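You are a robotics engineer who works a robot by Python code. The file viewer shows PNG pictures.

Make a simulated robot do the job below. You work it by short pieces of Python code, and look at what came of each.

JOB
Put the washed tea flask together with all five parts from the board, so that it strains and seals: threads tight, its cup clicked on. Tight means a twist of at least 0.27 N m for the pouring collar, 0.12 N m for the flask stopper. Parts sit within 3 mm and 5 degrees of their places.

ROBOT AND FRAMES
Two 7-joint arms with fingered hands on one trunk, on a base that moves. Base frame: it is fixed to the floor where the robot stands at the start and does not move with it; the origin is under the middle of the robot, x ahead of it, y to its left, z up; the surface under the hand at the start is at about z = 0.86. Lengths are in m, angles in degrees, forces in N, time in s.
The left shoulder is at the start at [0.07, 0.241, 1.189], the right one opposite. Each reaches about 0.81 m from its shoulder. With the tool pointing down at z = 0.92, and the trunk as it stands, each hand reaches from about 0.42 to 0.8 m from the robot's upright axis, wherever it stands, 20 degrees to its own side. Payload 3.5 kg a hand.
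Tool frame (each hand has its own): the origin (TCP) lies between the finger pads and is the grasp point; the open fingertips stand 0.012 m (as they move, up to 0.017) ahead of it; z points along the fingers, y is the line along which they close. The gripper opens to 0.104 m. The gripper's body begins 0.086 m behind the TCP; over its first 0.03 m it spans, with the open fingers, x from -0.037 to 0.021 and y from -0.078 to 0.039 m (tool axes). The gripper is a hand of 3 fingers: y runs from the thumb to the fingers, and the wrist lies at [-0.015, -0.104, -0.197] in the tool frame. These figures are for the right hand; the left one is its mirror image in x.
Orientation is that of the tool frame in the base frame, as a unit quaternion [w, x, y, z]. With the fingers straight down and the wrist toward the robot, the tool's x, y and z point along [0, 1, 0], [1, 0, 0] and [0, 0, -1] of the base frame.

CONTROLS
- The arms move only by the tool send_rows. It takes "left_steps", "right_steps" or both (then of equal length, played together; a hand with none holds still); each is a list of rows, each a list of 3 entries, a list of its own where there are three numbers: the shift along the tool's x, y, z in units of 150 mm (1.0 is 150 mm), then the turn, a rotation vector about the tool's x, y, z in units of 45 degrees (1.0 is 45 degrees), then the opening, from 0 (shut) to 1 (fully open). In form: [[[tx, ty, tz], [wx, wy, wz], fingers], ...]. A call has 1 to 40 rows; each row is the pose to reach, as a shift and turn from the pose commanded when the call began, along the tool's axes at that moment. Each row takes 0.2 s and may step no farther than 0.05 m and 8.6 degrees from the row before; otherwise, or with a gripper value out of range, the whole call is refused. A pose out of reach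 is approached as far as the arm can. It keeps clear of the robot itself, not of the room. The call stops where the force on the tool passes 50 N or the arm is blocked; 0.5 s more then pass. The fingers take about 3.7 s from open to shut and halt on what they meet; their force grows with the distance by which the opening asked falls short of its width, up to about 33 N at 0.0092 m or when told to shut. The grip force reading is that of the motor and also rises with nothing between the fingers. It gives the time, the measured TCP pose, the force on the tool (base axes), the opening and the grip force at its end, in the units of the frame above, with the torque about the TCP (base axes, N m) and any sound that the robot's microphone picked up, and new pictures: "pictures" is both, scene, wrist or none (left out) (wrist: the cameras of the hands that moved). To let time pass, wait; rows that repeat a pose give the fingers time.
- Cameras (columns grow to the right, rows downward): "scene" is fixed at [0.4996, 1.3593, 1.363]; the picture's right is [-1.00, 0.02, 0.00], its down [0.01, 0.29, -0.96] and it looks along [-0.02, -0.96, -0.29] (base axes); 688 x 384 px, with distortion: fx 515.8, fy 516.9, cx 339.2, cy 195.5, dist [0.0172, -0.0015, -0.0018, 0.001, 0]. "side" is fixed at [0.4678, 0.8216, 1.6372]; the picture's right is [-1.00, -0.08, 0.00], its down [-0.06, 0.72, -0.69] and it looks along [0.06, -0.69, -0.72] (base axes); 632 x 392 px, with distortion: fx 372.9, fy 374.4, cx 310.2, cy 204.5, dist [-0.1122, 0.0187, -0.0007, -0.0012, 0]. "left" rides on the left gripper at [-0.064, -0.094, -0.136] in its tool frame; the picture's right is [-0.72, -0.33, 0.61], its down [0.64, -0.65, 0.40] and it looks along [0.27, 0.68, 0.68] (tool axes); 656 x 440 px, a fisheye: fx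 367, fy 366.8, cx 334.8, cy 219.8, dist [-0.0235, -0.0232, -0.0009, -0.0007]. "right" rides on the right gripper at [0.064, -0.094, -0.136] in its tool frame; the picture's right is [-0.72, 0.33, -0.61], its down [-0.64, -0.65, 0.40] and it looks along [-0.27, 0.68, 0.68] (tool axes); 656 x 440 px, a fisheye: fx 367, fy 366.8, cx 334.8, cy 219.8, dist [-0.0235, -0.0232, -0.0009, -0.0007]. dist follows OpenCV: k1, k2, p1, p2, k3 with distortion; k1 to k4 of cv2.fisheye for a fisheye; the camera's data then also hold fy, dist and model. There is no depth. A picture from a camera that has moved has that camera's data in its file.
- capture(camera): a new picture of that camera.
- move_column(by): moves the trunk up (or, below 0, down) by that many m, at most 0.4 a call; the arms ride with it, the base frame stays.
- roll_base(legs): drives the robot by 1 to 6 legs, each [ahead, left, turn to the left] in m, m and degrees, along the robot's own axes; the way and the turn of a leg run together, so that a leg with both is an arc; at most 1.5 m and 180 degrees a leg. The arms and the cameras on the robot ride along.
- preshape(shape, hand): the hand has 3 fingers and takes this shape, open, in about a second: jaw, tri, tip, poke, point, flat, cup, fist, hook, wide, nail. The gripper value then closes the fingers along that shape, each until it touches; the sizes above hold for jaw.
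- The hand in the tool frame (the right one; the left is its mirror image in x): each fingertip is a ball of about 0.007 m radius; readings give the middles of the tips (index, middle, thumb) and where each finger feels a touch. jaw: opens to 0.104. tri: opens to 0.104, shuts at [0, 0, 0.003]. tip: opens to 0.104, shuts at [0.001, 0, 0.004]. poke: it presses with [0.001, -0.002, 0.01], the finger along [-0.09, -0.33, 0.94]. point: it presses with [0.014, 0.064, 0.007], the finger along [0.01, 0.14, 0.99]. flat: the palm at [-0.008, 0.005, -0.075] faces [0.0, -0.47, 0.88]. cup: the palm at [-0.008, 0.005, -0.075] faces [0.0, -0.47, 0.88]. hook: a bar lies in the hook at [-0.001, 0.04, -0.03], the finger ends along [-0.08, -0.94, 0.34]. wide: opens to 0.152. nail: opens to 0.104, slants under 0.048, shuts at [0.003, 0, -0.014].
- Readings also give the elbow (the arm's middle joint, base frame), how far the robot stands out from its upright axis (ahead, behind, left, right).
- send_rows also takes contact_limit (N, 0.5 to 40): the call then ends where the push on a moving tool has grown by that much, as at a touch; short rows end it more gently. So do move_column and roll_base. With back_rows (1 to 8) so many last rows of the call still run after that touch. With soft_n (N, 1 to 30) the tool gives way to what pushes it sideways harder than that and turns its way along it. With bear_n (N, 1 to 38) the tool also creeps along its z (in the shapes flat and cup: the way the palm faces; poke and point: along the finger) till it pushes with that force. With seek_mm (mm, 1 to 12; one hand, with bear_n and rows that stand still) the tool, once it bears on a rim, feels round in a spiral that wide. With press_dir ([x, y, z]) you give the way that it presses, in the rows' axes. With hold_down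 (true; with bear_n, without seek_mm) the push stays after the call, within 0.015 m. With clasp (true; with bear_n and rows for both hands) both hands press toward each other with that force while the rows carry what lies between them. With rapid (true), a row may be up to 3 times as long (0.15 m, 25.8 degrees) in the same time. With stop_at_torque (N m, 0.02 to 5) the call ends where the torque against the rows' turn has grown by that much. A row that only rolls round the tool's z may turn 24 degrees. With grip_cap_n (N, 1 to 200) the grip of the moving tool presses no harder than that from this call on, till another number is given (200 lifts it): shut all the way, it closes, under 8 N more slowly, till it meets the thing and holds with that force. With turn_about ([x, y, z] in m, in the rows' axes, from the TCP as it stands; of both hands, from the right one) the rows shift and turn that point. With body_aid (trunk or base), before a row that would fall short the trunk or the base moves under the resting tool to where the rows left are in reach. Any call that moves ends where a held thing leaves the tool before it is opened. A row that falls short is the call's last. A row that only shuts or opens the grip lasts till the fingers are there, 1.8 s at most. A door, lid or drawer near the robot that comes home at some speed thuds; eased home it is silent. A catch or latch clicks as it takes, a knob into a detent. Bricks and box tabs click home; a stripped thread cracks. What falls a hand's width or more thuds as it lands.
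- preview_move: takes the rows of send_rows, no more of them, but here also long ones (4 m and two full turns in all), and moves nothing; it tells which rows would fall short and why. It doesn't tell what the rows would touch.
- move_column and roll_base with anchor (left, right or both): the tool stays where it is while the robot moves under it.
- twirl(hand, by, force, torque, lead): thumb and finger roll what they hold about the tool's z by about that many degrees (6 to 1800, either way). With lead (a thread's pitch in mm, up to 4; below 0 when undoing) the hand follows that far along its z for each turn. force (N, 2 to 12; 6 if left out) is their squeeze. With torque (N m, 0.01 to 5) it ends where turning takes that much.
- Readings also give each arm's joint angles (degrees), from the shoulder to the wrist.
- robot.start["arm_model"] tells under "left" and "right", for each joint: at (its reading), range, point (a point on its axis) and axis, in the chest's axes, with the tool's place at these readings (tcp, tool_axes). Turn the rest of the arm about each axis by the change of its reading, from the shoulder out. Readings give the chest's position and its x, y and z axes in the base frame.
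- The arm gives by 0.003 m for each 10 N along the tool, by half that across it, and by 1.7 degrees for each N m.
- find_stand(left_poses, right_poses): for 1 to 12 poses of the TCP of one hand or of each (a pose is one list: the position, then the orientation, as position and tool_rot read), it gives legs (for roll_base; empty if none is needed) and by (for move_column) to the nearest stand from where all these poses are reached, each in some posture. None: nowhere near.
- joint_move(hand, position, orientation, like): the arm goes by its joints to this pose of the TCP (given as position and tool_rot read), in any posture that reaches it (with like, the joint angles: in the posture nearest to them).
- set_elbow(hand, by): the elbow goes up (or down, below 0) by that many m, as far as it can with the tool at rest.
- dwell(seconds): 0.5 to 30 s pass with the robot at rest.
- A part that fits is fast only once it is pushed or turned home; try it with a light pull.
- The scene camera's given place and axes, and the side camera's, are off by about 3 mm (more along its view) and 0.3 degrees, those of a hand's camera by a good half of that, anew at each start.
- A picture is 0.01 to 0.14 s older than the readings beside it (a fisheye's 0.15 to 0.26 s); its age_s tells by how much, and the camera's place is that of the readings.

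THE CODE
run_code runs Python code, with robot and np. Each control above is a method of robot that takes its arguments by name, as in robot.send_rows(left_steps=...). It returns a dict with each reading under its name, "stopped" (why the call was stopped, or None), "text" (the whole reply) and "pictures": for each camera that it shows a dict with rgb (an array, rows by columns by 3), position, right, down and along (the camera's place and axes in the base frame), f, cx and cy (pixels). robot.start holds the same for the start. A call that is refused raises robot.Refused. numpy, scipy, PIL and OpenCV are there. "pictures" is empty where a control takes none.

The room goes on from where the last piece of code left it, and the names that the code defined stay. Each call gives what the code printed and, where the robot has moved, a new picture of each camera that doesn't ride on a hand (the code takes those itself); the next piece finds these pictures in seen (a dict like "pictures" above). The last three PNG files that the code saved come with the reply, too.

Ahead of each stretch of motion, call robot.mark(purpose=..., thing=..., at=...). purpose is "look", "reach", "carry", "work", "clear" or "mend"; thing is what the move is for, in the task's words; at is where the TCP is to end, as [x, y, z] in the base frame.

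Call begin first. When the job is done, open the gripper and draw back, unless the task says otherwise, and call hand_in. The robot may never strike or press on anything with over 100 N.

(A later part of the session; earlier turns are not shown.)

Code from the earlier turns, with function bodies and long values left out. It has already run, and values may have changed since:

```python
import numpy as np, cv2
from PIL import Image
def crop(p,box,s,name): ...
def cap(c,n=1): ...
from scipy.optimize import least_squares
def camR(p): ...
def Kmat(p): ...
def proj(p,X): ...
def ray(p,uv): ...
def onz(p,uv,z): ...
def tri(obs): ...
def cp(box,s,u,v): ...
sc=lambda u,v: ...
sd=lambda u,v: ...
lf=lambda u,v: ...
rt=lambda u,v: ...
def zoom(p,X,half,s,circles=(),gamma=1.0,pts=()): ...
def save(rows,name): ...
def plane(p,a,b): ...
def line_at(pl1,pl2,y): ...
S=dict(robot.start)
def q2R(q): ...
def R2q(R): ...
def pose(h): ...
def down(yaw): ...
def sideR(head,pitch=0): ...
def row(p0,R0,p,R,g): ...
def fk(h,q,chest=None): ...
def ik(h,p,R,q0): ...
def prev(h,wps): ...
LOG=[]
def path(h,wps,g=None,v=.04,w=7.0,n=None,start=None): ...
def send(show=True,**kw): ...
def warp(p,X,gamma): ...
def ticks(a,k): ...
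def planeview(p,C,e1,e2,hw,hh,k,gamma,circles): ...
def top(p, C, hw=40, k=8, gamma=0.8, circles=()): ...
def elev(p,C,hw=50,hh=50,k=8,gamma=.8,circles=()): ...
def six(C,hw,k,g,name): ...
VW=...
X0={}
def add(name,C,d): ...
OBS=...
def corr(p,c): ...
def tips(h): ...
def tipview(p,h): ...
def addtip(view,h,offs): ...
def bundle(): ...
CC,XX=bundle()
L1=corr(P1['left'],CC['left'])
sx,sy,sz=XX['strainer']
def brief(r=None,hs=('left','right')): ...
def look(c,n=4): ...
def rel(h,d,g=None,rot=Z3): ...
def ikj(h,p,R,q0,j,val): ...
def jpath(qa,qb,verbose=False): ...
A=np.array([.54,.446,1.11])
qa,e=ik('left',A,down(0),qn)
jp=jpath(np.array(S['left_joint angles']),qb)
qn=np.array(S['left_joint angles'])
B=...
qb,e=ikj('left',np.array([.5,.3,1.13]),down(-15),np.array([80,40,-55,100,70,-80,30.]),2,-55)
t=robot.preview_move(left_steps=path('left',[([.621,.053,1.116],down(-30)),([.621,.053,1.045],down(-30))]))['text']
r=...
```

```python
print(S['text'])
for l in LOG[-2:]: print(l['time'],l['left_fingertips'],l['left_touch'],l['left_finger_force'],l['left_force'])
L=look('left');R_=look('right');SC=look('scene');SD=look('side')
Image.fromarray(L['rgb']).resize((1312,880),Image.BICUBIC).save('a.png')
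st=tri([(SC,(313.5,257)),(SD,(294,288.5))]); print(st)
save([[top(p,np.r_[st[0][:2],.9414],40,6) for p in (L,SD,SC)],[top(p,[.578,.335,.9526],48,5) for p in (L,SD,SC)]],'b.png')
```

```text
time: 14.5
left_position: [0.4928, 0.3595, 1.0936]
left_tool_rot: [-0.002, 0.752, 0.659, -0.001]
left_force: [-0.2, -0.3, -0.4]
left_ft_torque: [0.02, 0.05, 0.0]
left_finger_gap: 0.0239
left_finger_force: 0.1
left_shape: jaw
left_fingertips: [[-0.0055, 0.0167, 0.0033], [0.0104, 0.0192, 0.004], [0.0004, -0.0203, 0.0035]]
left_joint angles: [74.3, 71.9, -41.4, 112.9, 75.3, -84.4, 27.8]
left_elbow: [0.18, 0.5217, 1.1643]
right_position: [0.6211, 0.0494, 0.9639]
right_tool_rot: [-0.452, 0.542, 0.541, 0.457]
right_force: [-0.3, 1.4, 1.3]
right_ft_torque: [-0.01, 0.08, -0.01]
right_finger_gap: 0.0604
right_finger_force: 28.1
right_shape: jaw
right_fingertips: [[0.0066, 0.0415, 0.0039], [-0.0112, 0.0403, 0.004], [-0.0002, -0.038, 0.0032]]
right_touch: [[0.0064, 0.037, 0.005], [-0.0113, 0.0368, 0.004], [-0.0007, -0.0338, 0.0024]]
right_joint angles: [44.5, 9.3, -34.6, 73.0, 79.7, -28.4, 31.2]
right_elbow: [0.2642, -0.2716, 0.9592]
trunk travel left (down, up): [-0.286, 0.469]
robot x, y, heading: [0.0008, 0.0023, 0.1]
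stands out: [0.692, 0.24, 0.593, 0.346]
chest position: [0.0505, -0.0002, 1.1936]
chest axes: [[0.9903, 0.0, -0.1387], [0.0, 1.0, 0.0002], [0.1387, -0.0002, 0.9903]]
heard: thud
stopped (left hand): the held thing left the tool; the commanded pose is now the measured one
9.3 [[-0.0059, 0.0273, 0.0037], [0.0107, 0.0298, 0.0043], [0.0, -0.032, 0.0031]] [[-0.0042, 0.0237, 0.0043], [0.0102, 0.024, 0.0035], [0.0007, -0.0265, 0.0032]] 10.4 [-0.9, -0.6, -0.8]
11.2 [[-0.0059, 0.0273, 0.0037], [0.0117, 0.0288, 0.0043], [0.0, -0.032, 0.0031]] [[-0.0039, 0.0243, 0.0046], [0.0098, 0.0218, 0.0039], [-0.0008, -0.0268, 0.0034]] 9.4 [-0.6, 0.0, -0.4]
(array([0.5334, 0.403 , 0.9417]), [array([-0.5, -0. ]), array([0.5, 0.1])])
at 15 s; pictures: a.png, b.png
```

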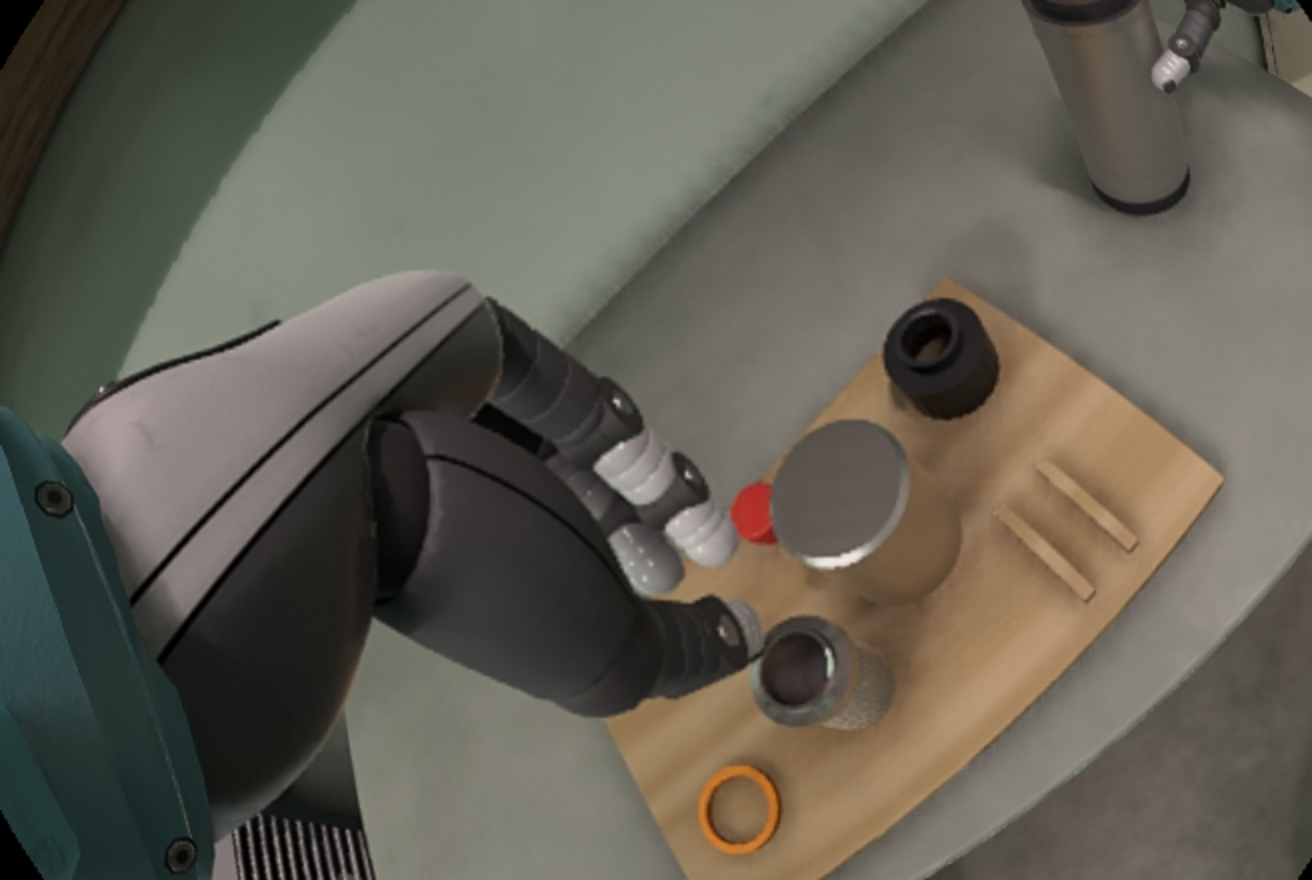

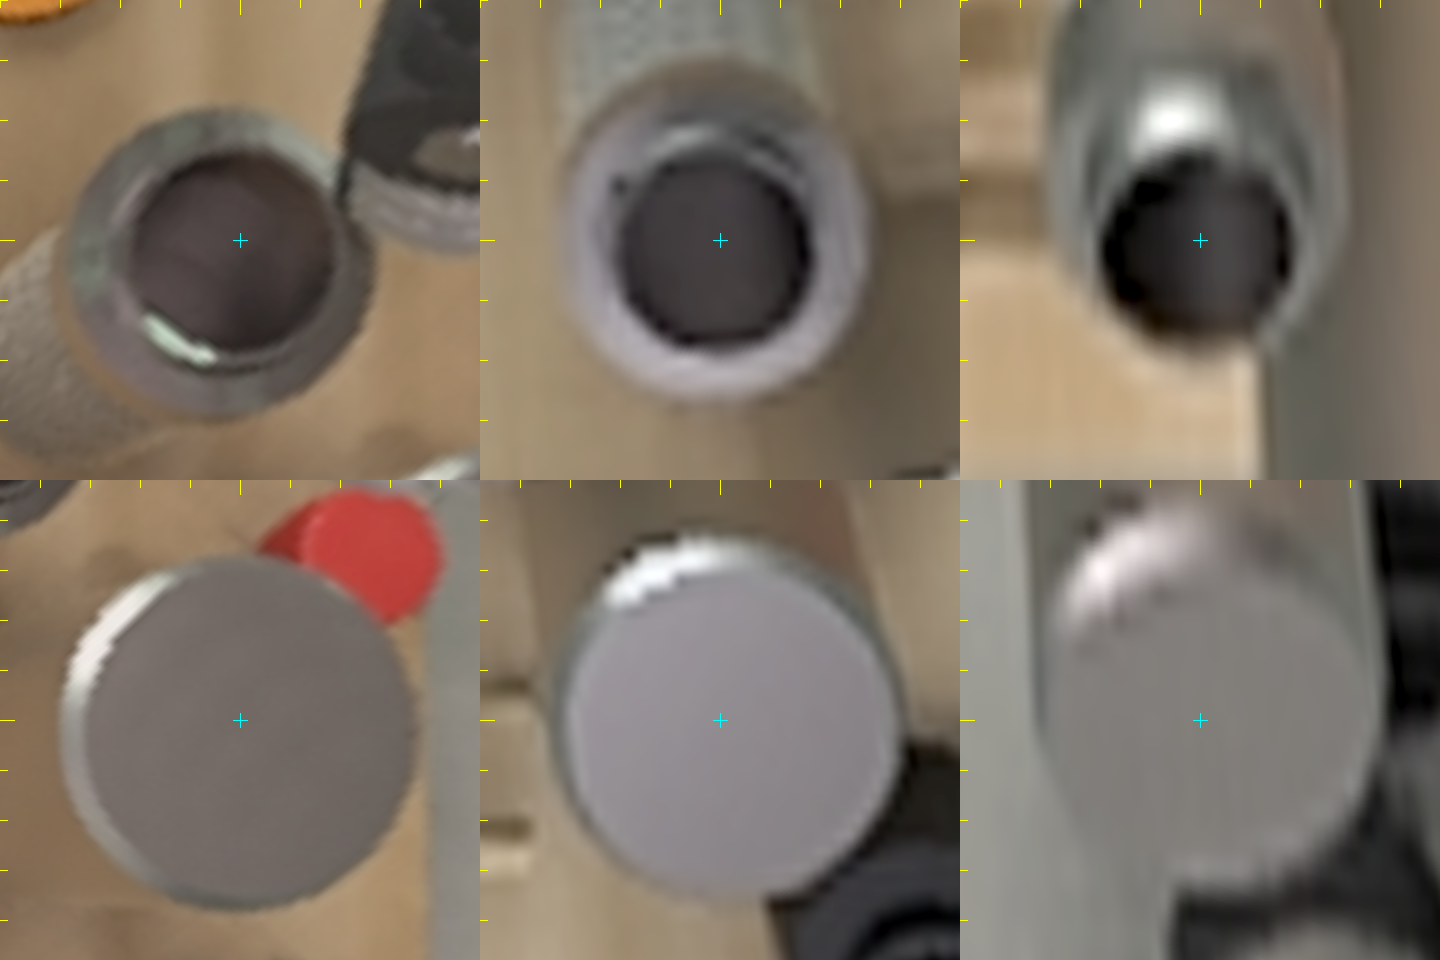

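```python
sx,sy=.5323,.4012
print(prev('left',[([sx,sy,.97],down(0)),([sx,sy,.929],down(0)),([sx,sy,1.04],down(0)),([.6,.15,1.12],down(-25)),([.621,.053,1.115],down(-30)),([.621,.053,1.045],down(-30)),([.621,.053,1.09],down(-30)),([.56,.35,1.05],down(-10)),([.522,.497,.93],down(0)),([.522,.497,.882],down(0)),([.53,.47,1.0],down(0)),([.621,.053,1.09],down(-30))]))
robot.mark(purpose='mend',thing='strainer',at=[sx,sy-.0014,.929])
r=send(False,left_steps=path('left',[([sx-.005,sy-.006,1.0],down(0)),([sx,sy-.0014,.96],down(0))],g=.68,n=9)); brief(hs=['left']); print(S['left_joint angles'],S['left_elbow'])
L=look('left')
circ=[(sx,sy,sz,.017),(sx,sy,sz-.004,.0258),(sx,sy,sz-.010,.0258),(sx,sy,.872,.022)]
save([[top(L,[sx,sy,.9374],50,7,.8,circ),top(L,XX['stopper'],25,14,.8,[(*XX['stopper'],.0172)])]],'a.png')
Image.fromarray(L['rgb']).save('b.png')
```

```text
every row is in reach
left fingertips at the last pose, as now bent (base frame): [[0.625, 0.045, 1.086], [0.637, 0.058, 1.087], [0.612, 0.059, 1.088]]
t 17.4 stopped None
  left [0.5326, 0.3992, 0.9605] [0.001, 0.705, 0.709, -0.003] F [0.4, -0.5, 0.0] T [0.0, 0.02, 0.02] gap 0.073 grip 0.0
   > right_touch: [[0.0054, 0.0373, 0.0045], [-0.0102, 0.0369, 0.0041], [-0.0003, -0.034, 0.002]]
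   > left joints allow a turn about the tool's z of: [120.0, -170.0]
[57.8, 71.6, -47.4, 104.7, 61.3, -64.3, 31.5] [0.1729, 0.5193, 1.1285]
at 17 s; pictures: scene, side, a.png, b.png
```

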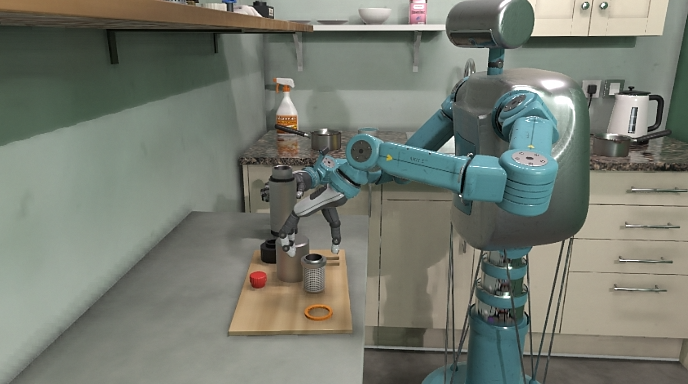

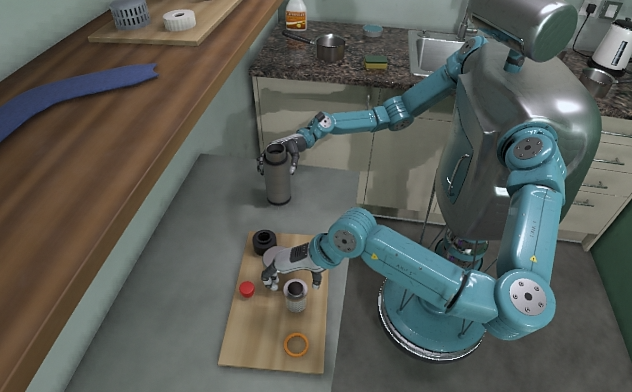

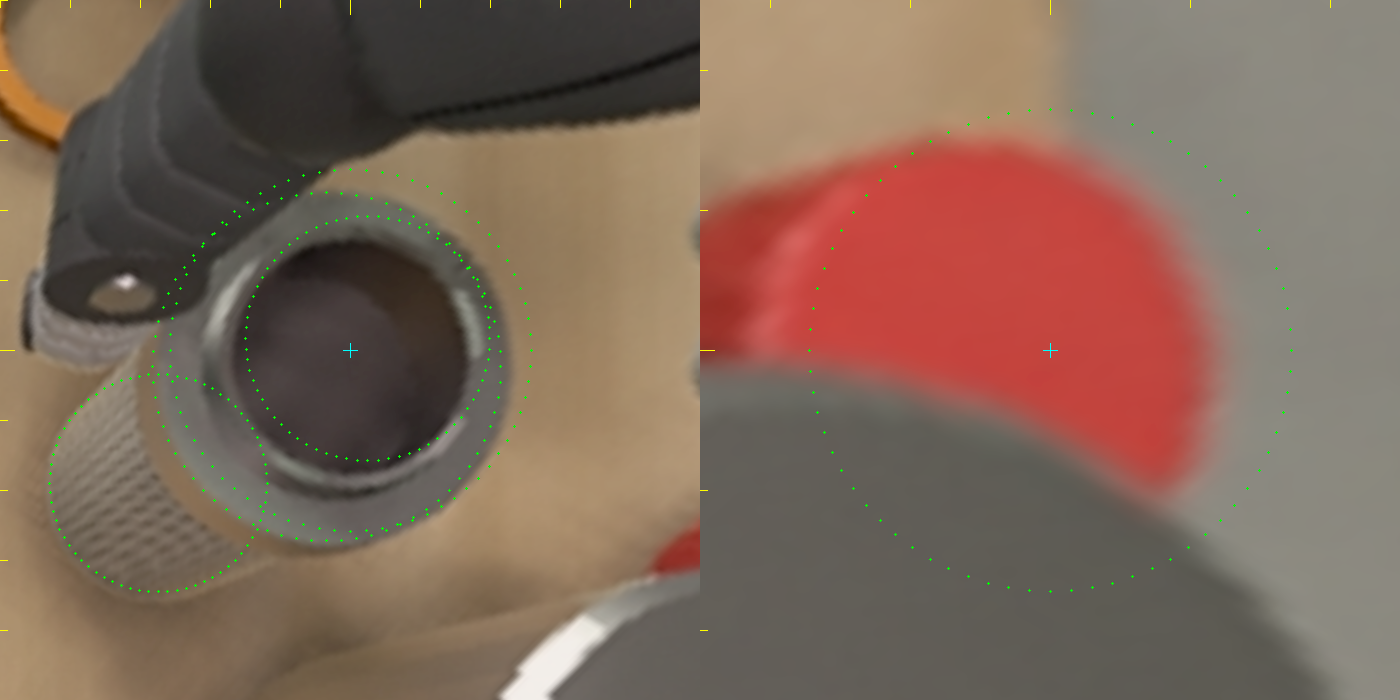

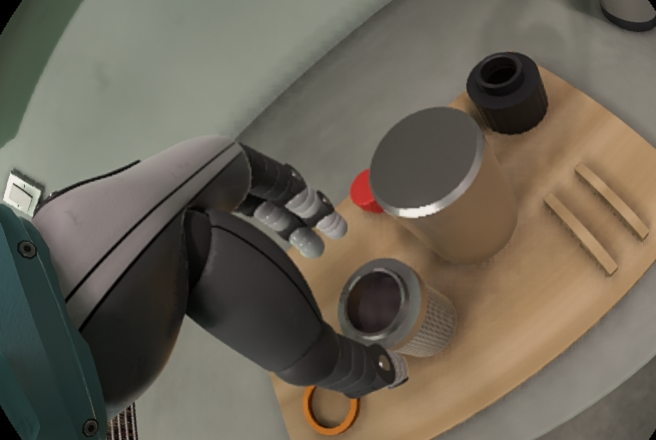

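```python
from scipy.ndimage import map_coordinates, gaussian_filter
def fitcirc(p,C,r,arc=(0,360),search=.004,fit_r=False,it=3):
    # edge fit of a level circle at height C[2]; gives x,y,(r)
    img=gaussian_filter(np.sqrt(p['rgb'].astype(float)),(.6,.6,0)); C=np.array(C,float)
    t=np.radians(np.linspace(arc[0],arc[1],60)); U=np.c_[np.cos(t),np.sin(t),0*t]
    def val(X):
        uv=proj(p,X.reshape(-1,3)); return np.stack([map_coordinates(img[...,c],[uv[:,1],uv[:,0]],order=1,mode='nearest') for c in range(3)],-1).reshape(X.shape)
    gs=np.arange(-search,search+1e-9,.0004); D=np.array([[a,b,0] for a in gs for b in gs])
    sc_=np.sqrt(np.linalg.norm(val(C+D[:,None]+U*(r+.0004))-val(C+D[:,None]+U*(r-.0004)),axis=-1)).mean(1); C=C+D[sc_.argmax()]
    for k in range(it):
        s=np.arange(-.0012,.00121,.0001); X=C+U[:,None]*(r+s)[None,:,None]
        g=np.linalg.norm(val(X+U[:,None]*.0004)-val(X-U[:,None]*.0004),axis=-1); i=g.argmax(1); ok=(i>0)&(i<len(s)-1)
        E=X[np.arange(len(t)),i][ok,:2]; w=np.sqrt(g.max(1)[ok]/g.max(1)[ok].mean())
        f=lambda x:w*(np.linalg.norm(E*1000-x[:2],axis=1)-(x[2] if fit_r else r*1000))
        o=least_squares(f,np.r_[C[:2],r]*1000,loss='soft_l1',f_scale=.2); C[:2]=o.x[:2]/1000; r=o.x[2]/1000
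    return np.r_[C,r]
print('L1 collar',fitcirc(L1,XX['collar'],.0147,fit_r=True),'stopper',fitcirc(L1,XX['stopper'],.0172,(-90,90),fit_r=True),'lip',fitcirc(L1,XX['strainer'],.0167,fit_r=True),'flange',fitcirc(L1,XX['strainer']-[0,0,.004],.0258,(-180,110),fit_r=True))
c1=fitcirc(L,XX['collar'],.0147,search=.007); c2=fitcirc(L,XX['stopper'],.0172,(-20,100),search=.007); c3=fitcirc(L,XX['ring'],.0268,(110,290),search=.006); c4=fitcirc(L,[sx,sy,sz],.0167,fit_r=True)
print(c1[:3]-XX['collar'],c2[:3]-XX['stopper'],c3[:3]-XX['ring'],c4)
def offset(p,pairs):
    A=[];b=[]
    for X,c in pairs:
        d=c[:3]-p['position']; d/=np.linalg.norm(d); M=np.eye(3)-np.outer(d,d); A.append(M); b.append(M@(c[:3]-X))
    A=np.vstack(A); b=np.concatenate(b); o=np.linalg.lstsq(A,b,rcond=None)[0]; return o,np.abs(A@o-b).max()
o=offset(L,[(XX['collar'],c1),(XX['stopper'],c2),(XX['ring'],c3)]); print(o)
save([[top(L,c[:3],35,6,.7,[c]) for c in(c1,c2,c3,c4)]],'a.png')
print(onz(L,proj(L,c4[:3]),sz+o[0][2]))
```

```text
L1 collar [0.6311 0.2421 0.9124 0.0148] stopper [0.6496 0.3797 0.8939 0.0169] lip [0.6152 0.447  0.9414 0.0168] flange [0.6153 0.4469 0.9374 0.026 ]
[-0.0053  0.0021  0.    ] [-0.0061 -0.0022  0.    ] [ 0.0002 -0.0023  0.    ] [0.5299 0.3986 0.9414 0.0164]
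(array([ 0.0006, -0.0003, -0.0051]), np.float64(0.0010654462660929832))
[[0.5329 0.4007 0.9363]]
at 17 s; pictures: a.png
```

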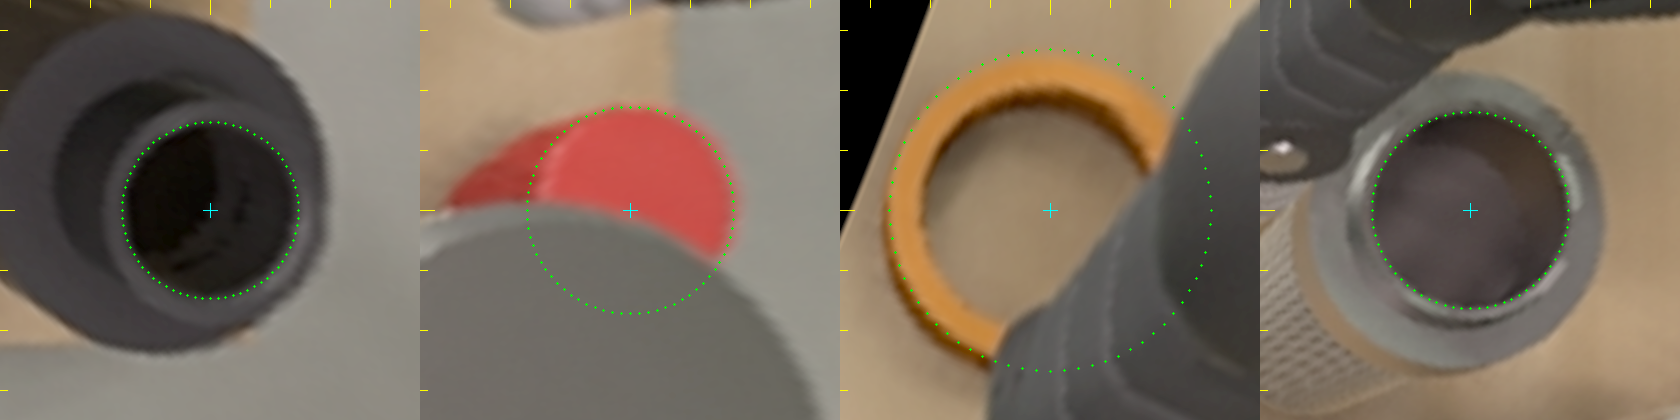

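```python
r=robot.capture(camera='left'); print(r['text'])
L=look('left'); print(L['position'],L['age_s'])
c1=fitcirc(L,XX['collar'],.0147,search=.007); c2=fitcirc(L,XX['stopper'],.017,(-20,100),search=.007); c3=fitcirc(L,XX['ring'],.0265,(110,290),search=.006); c4=fitcirc(L,[sx,sy,sz],.0167,fit_r=True)
print(c1[:3]-XX['collar'],c2[:3]-XX['stopper'],c3[:3]-XX['ring'],c4)
o=offset(L,[(XX['collar'],c1),(XX['stopper'],c2),(XX['ring'],c3)]); print(o)
SC=look('scene');SD=look('side')
save([tipview(L,'left'),tipview(SC,'left'),tipview(SD,'left'),tipview(look('right'),'left')],'a.png')
```

```text
taken
[0.4389 0.3367 1.0946] 0.242
[-0.0052  0.0021  0.    ] [-0.0059 -0.0021  0.    ] [-0.0002 -0.0023  0.    ] [0.5299 0.3986 0.9414 0.0164]
(array([ 0.0004, -0.0003, -0.005 ]), np.float64(0.0009389228497252453))
at 17 s; pictures: a.png
```

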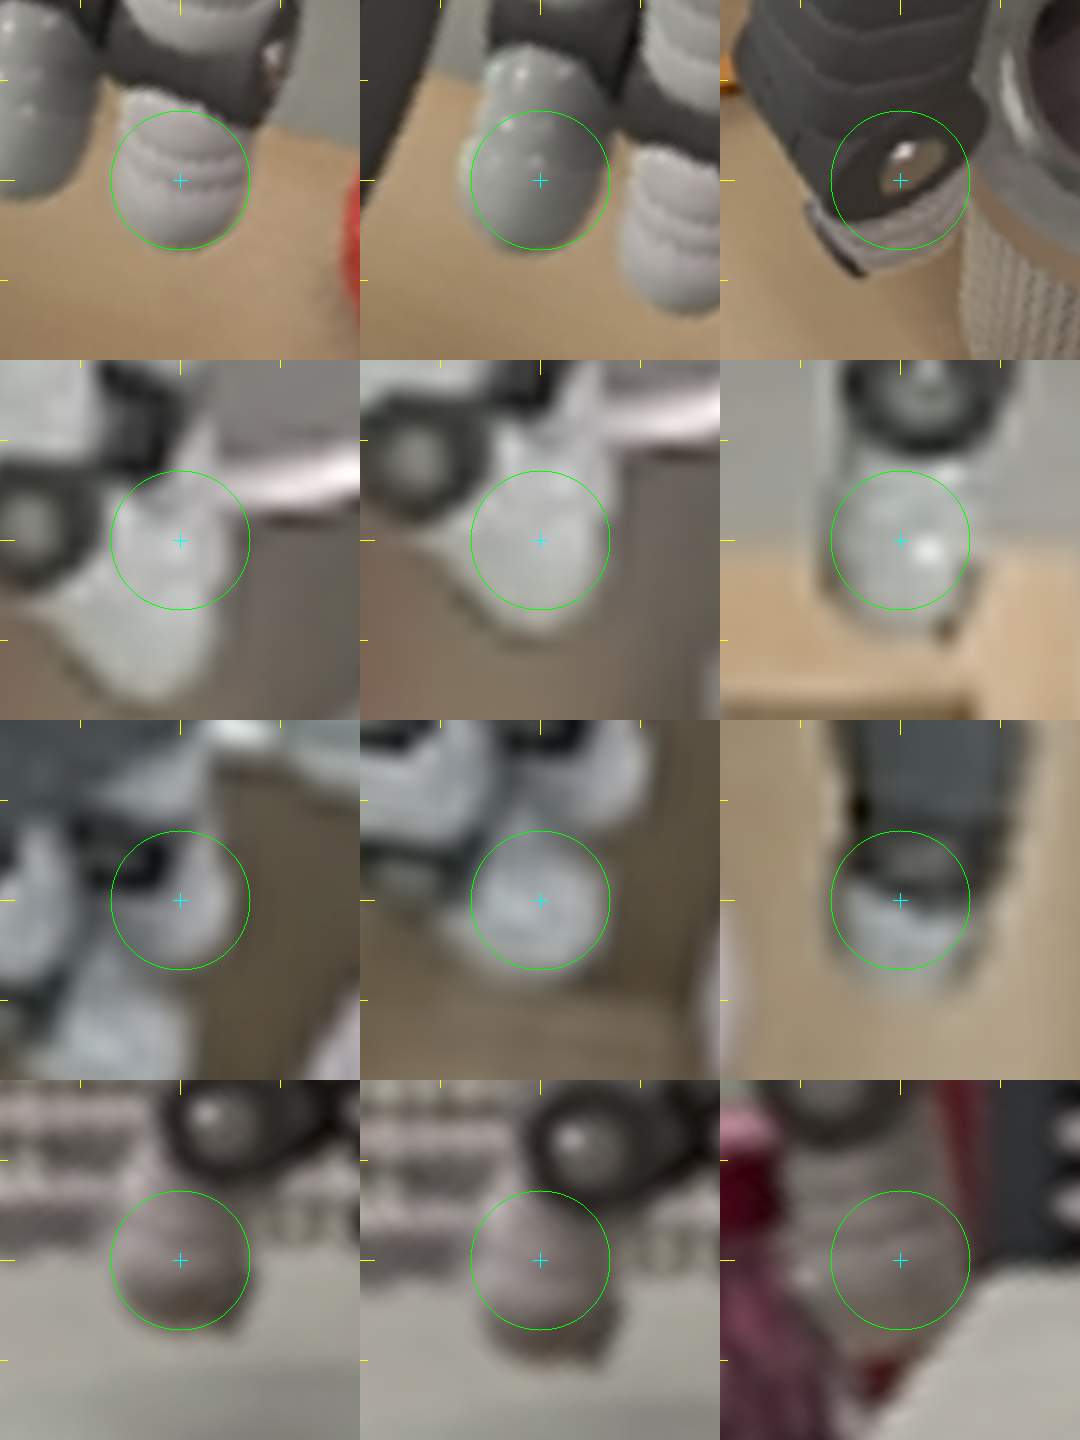

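```python
def dwell(s=.5):
    r=robot.dwell(seconds=s); S.update(r); return r
dwell(); brief(hs=['left'])
Lraw=cap('left',4); L=corr(Lraw,CC['left']); Rraw=cap('right',4); R_=corr(Rraw,CC['right'])
c1=fitcirc(L,XX['collar'],.0147,search=.007); c2=fitcirc(L,XX['stopper'],.017,(-20,100),search=.007); c3=fitcirc(L,XX['ring'],.0265,(110,290),search=.006); c4=fitcirc(L,[sx,sy,sz],.0167,fit_r=True)
print(c1[:3]-XX['collar'],c2[:3]-XX['stopper'],c3[:3]-XX['ring'],c4)
o=offset(L,[(XX['collar'],c1),(XX['stopper'],c2),(XX['ring'],c3)]); print(o)
save([[top(L,c[:3],35,6,.7,[c]) for c in(c1,c2,c3,c4)],[elev(R_,c[:3],35,35,6,.6,[c]) for c in([*XX['collar'],.0187],[*XX['stopper'],.017],[*XX['ring'],.0265],[sx,sy,sz,.0167])]],'a.png')
```

```text
t 17.9 stopped None
  left [0.5324, 0.3993, 0.9607] [0.001, 0.705, 0.709, -0.003] F [0.6, 0.6, 0.5] T [0.03, -0.01, -0.05] gap 0.073 grip 0.1
   > right_touch: [[0.0054, 0.0368, 0.0049], [-0.0102, 0.037, 0.004], [0.0003, -0.0339, 0.0024]]
[-0.001   0.0004  0.    ] [-0.0014 -0.      0.    ] [0.0001 0.0017 0.    ] [0.5321 0.4011 0.9414 0.0168]
(array([-0.0007,  0.0005,  0.0002]), np.float64(0.0006427529505590353))
elev right axis [ 0.9495 -0.3139] cam [ 0.5263 -0.0741  1.0481]
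elev right axis [ 0.965  -0.2624] cam [ 0.5263 -0.0741  1.0481]
elev right axis [1.    0.008] cam [ 0.5263 -0.0741  1.0481]
elev right axis [ 0.9999 -0.0127] cam [ 0.5263 -0.0741  1.0481]
at 18 s; pictures: scene, side, a.png
```

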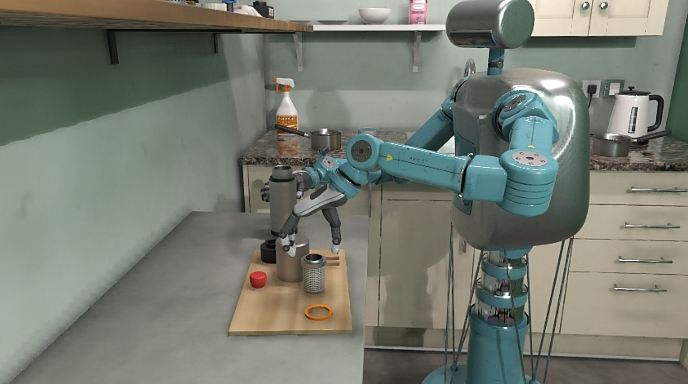

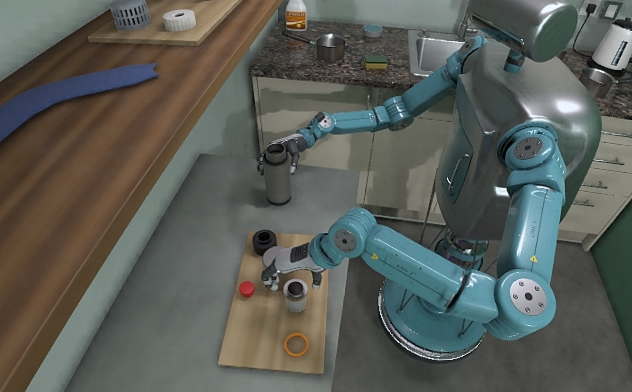

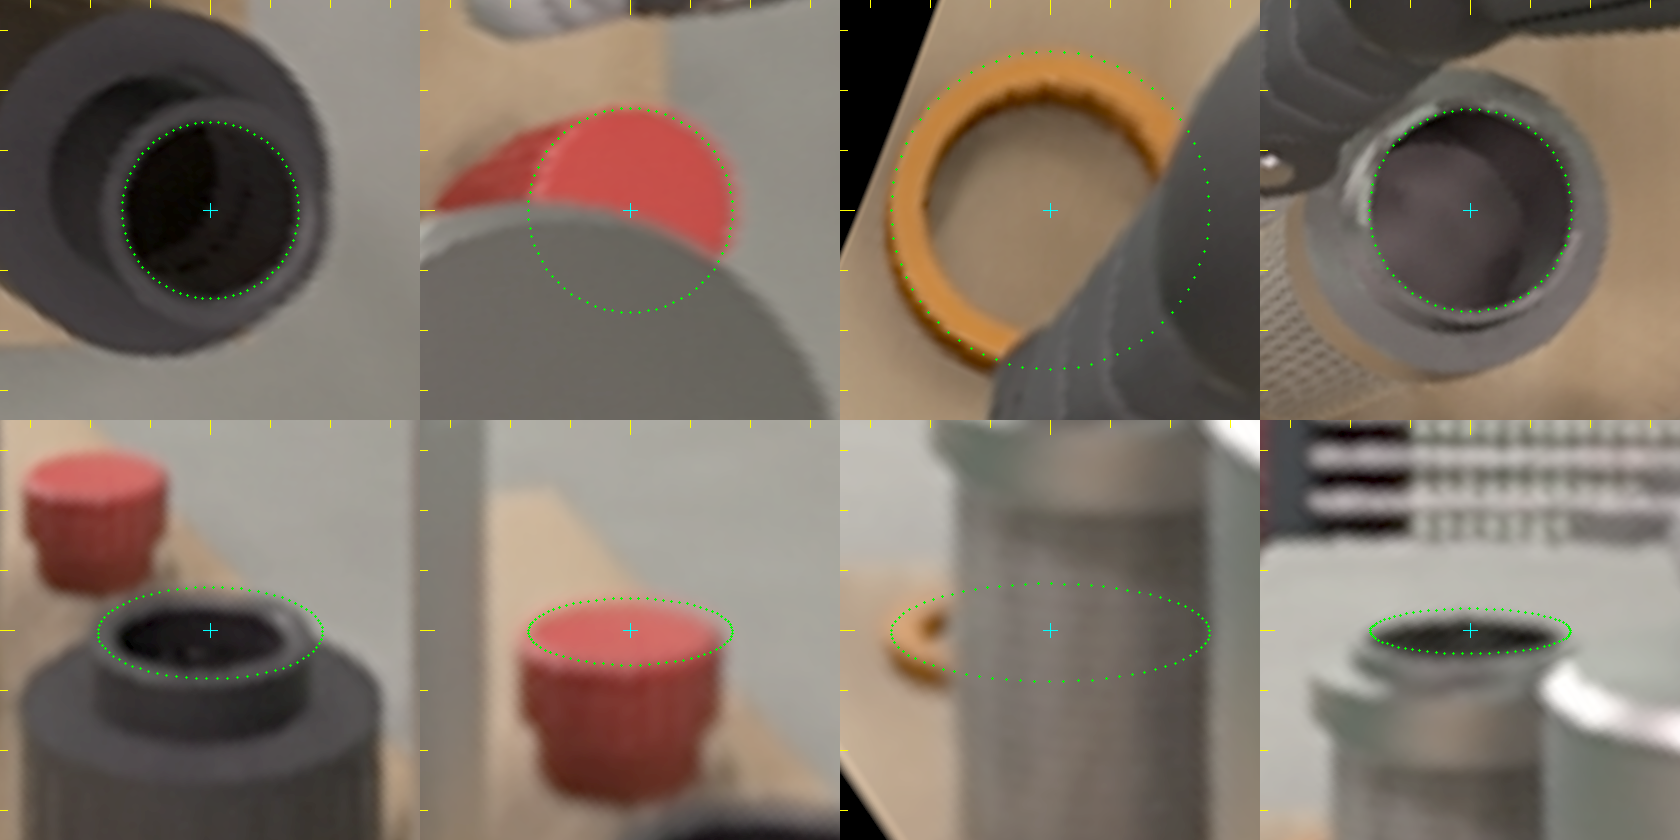

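```python
VW['L2']=(Lraw,'left'); VW['R2']=(Rraw,'right')
OBS=[o for o in OBS if o[1] not in('L1','R1')]
for nm,c in(('collar',c1),('stopper',c2),('ring',c3)): OBS.append((nm,'L2',proj(L,c[:3])[0]))
def elevpt(p,C,du,dz):
    d=np.array(C,float)-p['position']; d[2]=0; d/=np.linalg.norm(d); e1=np.array([d[1],-d[0],0]); return proj(p,np.array(C)+e1*du/1000+[0,0,dz/1000])[0]
OBS+=[('collar','R2',elevpt(R_,XX['collar'],-1.5,-.9)),('stopper','R2',elevpt(R_,XX['stopper'],-1.5,-.9)),('st2','R2',elevpt(R_,[sx,sy,sz],-.5,-1.1)),('st2','L2',proj(L,c4[:3])[0]),
      ('st2','sd',proj(SD,[.5334-.0007,.403-.002,.9414])[0]),('st2','sc',proj(SC,[.5334-.0004,.403-.0008,.9414])[0])]
X0['st2']=np.array([sx,sy,sz])
CC,XX=bundle()
L=corr(Lraw,CC['left']); c4=fitcirc(L,XX['st2'],.0167,fit_r=True); print(c4)
R_=corr(Rraw,CC['right'])
save([[elev(R_,[c4[0],c4[1],.92],40,40,8,.7),elev(look('scene'),[c4[0],c4[1],.92],40,40,8,.9)]],'a.png')
```

```text
0.385206606139853
left [ 0.1937 -0.6659  0.4967 -0.038  -0.0364 -0.096 ]
right [ 2.6797  1.3179 -0.4578  0.0954 -0.0513 -0.1182]
scene [ 0.6729 -0.3039  2.6273  0.1504 -0.0427 -0.0636]
side [ 1.5035 -0.5815 -1.0878 -0.1724 -0.1357  0.1232]
collar [0.6302 0.2426 0.912 ]
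stopper [0.649  0.3803 0.8934]
cup [0.5714 0.3405 0.9528]
strainer [0.615  0.4479 0.9419]
flask [0.6212 0.0522 1.0398]
ring [0.5213 0.4974 0.8734]
c1 [0.6818 0.1939 0.8694]
c2 [0.4646 0.1911 0.8683]
st2 [0.5323 0.4011 0.9408]
['L1', 'L0', 'R0', 'R1', 'L2', 'R2'] [[-0.      0.     -0.     -0.      0.      0.    ]
 [ 0.1804  0.2406  0.085   0.0165 -0.0534 -0.0854]
 [ 0.0003 -0.2771 -0.1713 -0.0067  0.0555 -0.0622]
 [-0.     -0.     -0.      0.     -0.      0.    ]
 [ 0.1387  0.0159 -0.0115  0.0086  0.0065  0.0421]
 [ 0.1207 -0.268   0.0916 -0.0381 -0.0285  0.0048]]
[0.5324 0.4012 0.9408 0.0169]
elev right axis [ 0.9999 -0.0122] cam [ 0.5266 -0.0741  1.0477]
elev right axis [-0.9994 -0.0351] cam [0.4989 1.3567 1.3625]
at 18 s; pictures: a.png
```

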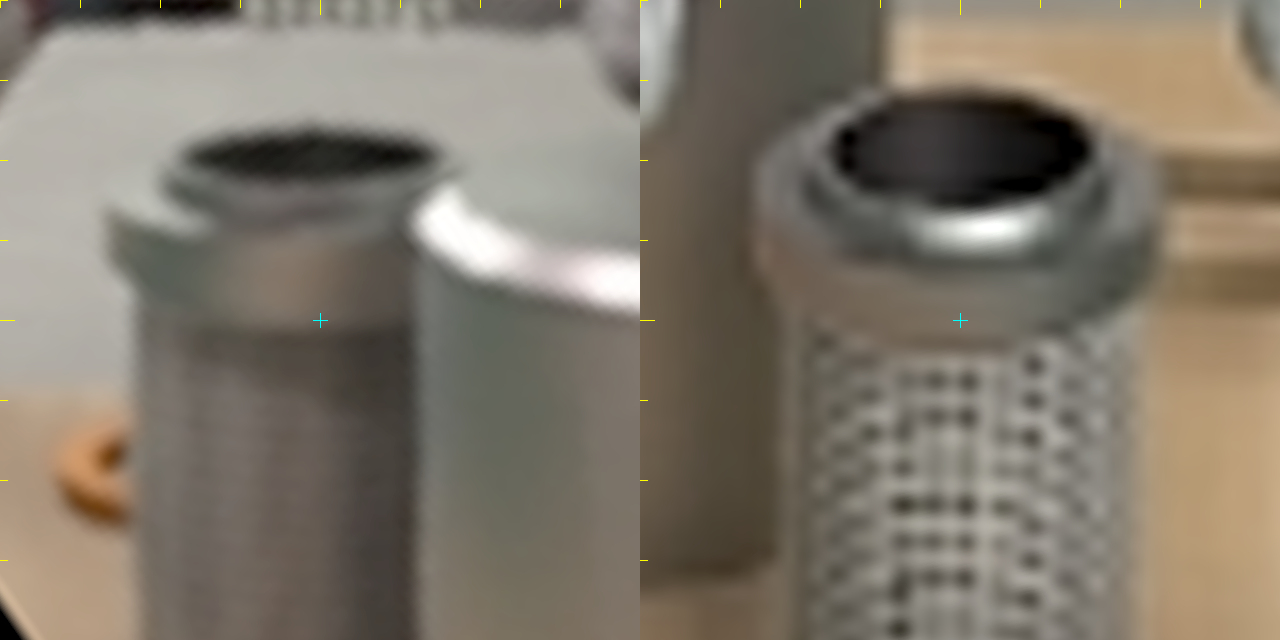

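```python
sx,sy,sz=.5324,.4012,.9408
robot.mark(purpose='mend',thing='strainer',at=[sx,sy-.0014,.9245])
rows=path('left',[([sx,sy-.0014,.9245],down(0))],g=.62,n=5); rows.append([rows[-1][0],rows[-1][1],0.0])
r=send(False,left_steps=rows,grip_cap_n=12); brief(hs=['left']); print(S['left_fingertips'])
L=look('left');R_=look('right')
save([[elev(R_,[sx,sy,.91],45,45,7,.7),elev(look('scene'),[sx,sy,.91],45,45,7,.9),top(L,[sx,sy,.9365],45,7)]],'a.png')
print(fitcirc(L,XX['st2'],.0168,(-170,20),fit_r=False))
```

```text
t 21.2 stopped None
  left [0.5331, 0.4007, 0.9235] [-0.003, 0.708, 0.706, 0.001] F [-0.6, 0.0, -0.4] T [-0.02, -0.01, -0.02] gap 0.0374 grip 11.9
   > left_touch: [[-0.0051, 0.0208, 0.0046], [0.01, 0.0185, 0.0038], [-0.0005, -0.0237, 0.0001]]
   > right_touch: [[0.0054, 0.0368, 0.005], [-0.0103, 0.0373, 0.0039], [-0.0003, -0.0337, 0.0023]]
   > left joints allow a turn about the tool's z of: [110.0, -170.0]
[[-0.0071, 0.0249, 0.0046], [0.0125, 0.0236, 0.004], [0.0, -0.0284, 0.0029]]
elev right axis [ 0.9999 -0.0122] cam [ 0.5266 -0.0741  1.0477]
elev right axis [-0.9994 -0.0351] cam [0.4989 1.3567 1.3625]
[0.5343 0.404  0.9408 0.0168]
at 21 s; pictures: scene, side, a.png
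```

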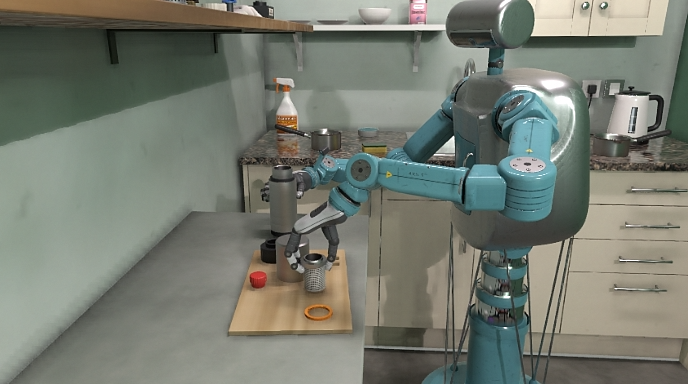

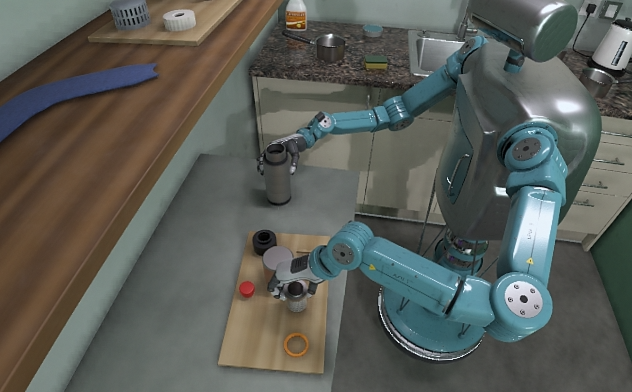

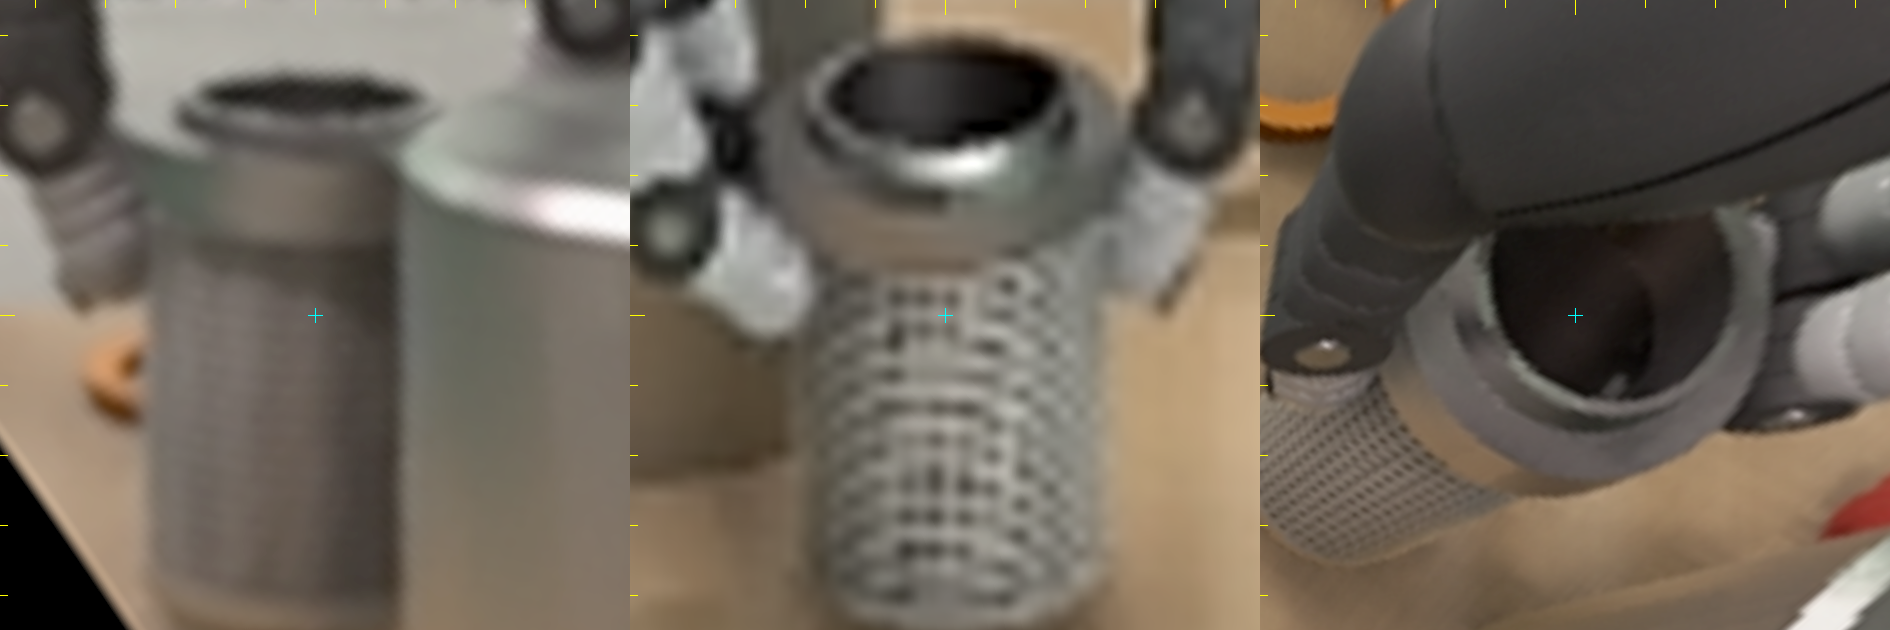

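```python
F=np.array([.6215,.053])
robot.mark(purpose='carry',thing='strainer',at=[F[0],F[1],1.05])
r=send(False,left_steps=path('left',[([.533,.40,1.02],down(0)),([.57,.26,1.105],down(-12)),([.615,.09,1.115],down(-28)),([F[0]-.0005,F[1]-.001,1.104],down(-30))],v=.035)); 
if r['stopped'] is None: dwell()
brief(); print(S['left_fingertips'],S['right_fingertips'],S['left_joint angles'],S['left_elbow'])
L=look('left');R_=look('right')
save([[elev(R_,np.r_[F,1.065],50,60,8),elev(L,np.r_[F,1.065],50,60,8)]],'a.png')
Image.fromarray(np.vstack([L['rgb'],R_['rgb']])).save('b.png')
```

```text
t 25.7 stopped None
  left [0.6196, 0.0535, 1.1051] [0.001, 0.866, 0.5, 0.003] F [0.3, -0.5, -0.2] T [0.02, 0.0, 0.02] gap 0.0376 grip 11.9
  right [0.621, 0.0496, 0.9634] [-0.451, 0.543, 0.541, 0.458] F [0.6, -0.1, -0.3] T [0.02, -0.05, -0.05] gap 0.0603 grip 28.3
   > left_touch: [[-0.0044, 0.0203, 0.0038], [0.0092, 0.0189, 0.0046], [-0.0005, -0.0237, 0.0007]]
   > right_touch: [[0.0061, 0.0369, 0.0053], [-0.0104, 0.0374, 0.0037], [0.0, -0.0339, 0.002]]
[[-0.0071, 0.0249, 0.0046], [0.0125, 0.0236, 0.004], [0.0, -0.0284, 0.0029]] [[0.0066, 0.0415, 0.0039], [-0.0099, 0.0406, 0.0043], [-0.0004, -0.0377, 0.0032]] [91.7, 15.9, -55.9, 75.4, 60.1, -84.5, 20.4] [0.3622, 0.3006, 1.1714]
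elev right axis [ 0.8019 -0.5975] cam [ 0.5257 -0.0756  1.0498]
elev right axis [ 0.0645 -0.9979] cam [0.5035 0.0454 1.2404]
at 26 s; pictures: scene, side, a.png, b.png
```

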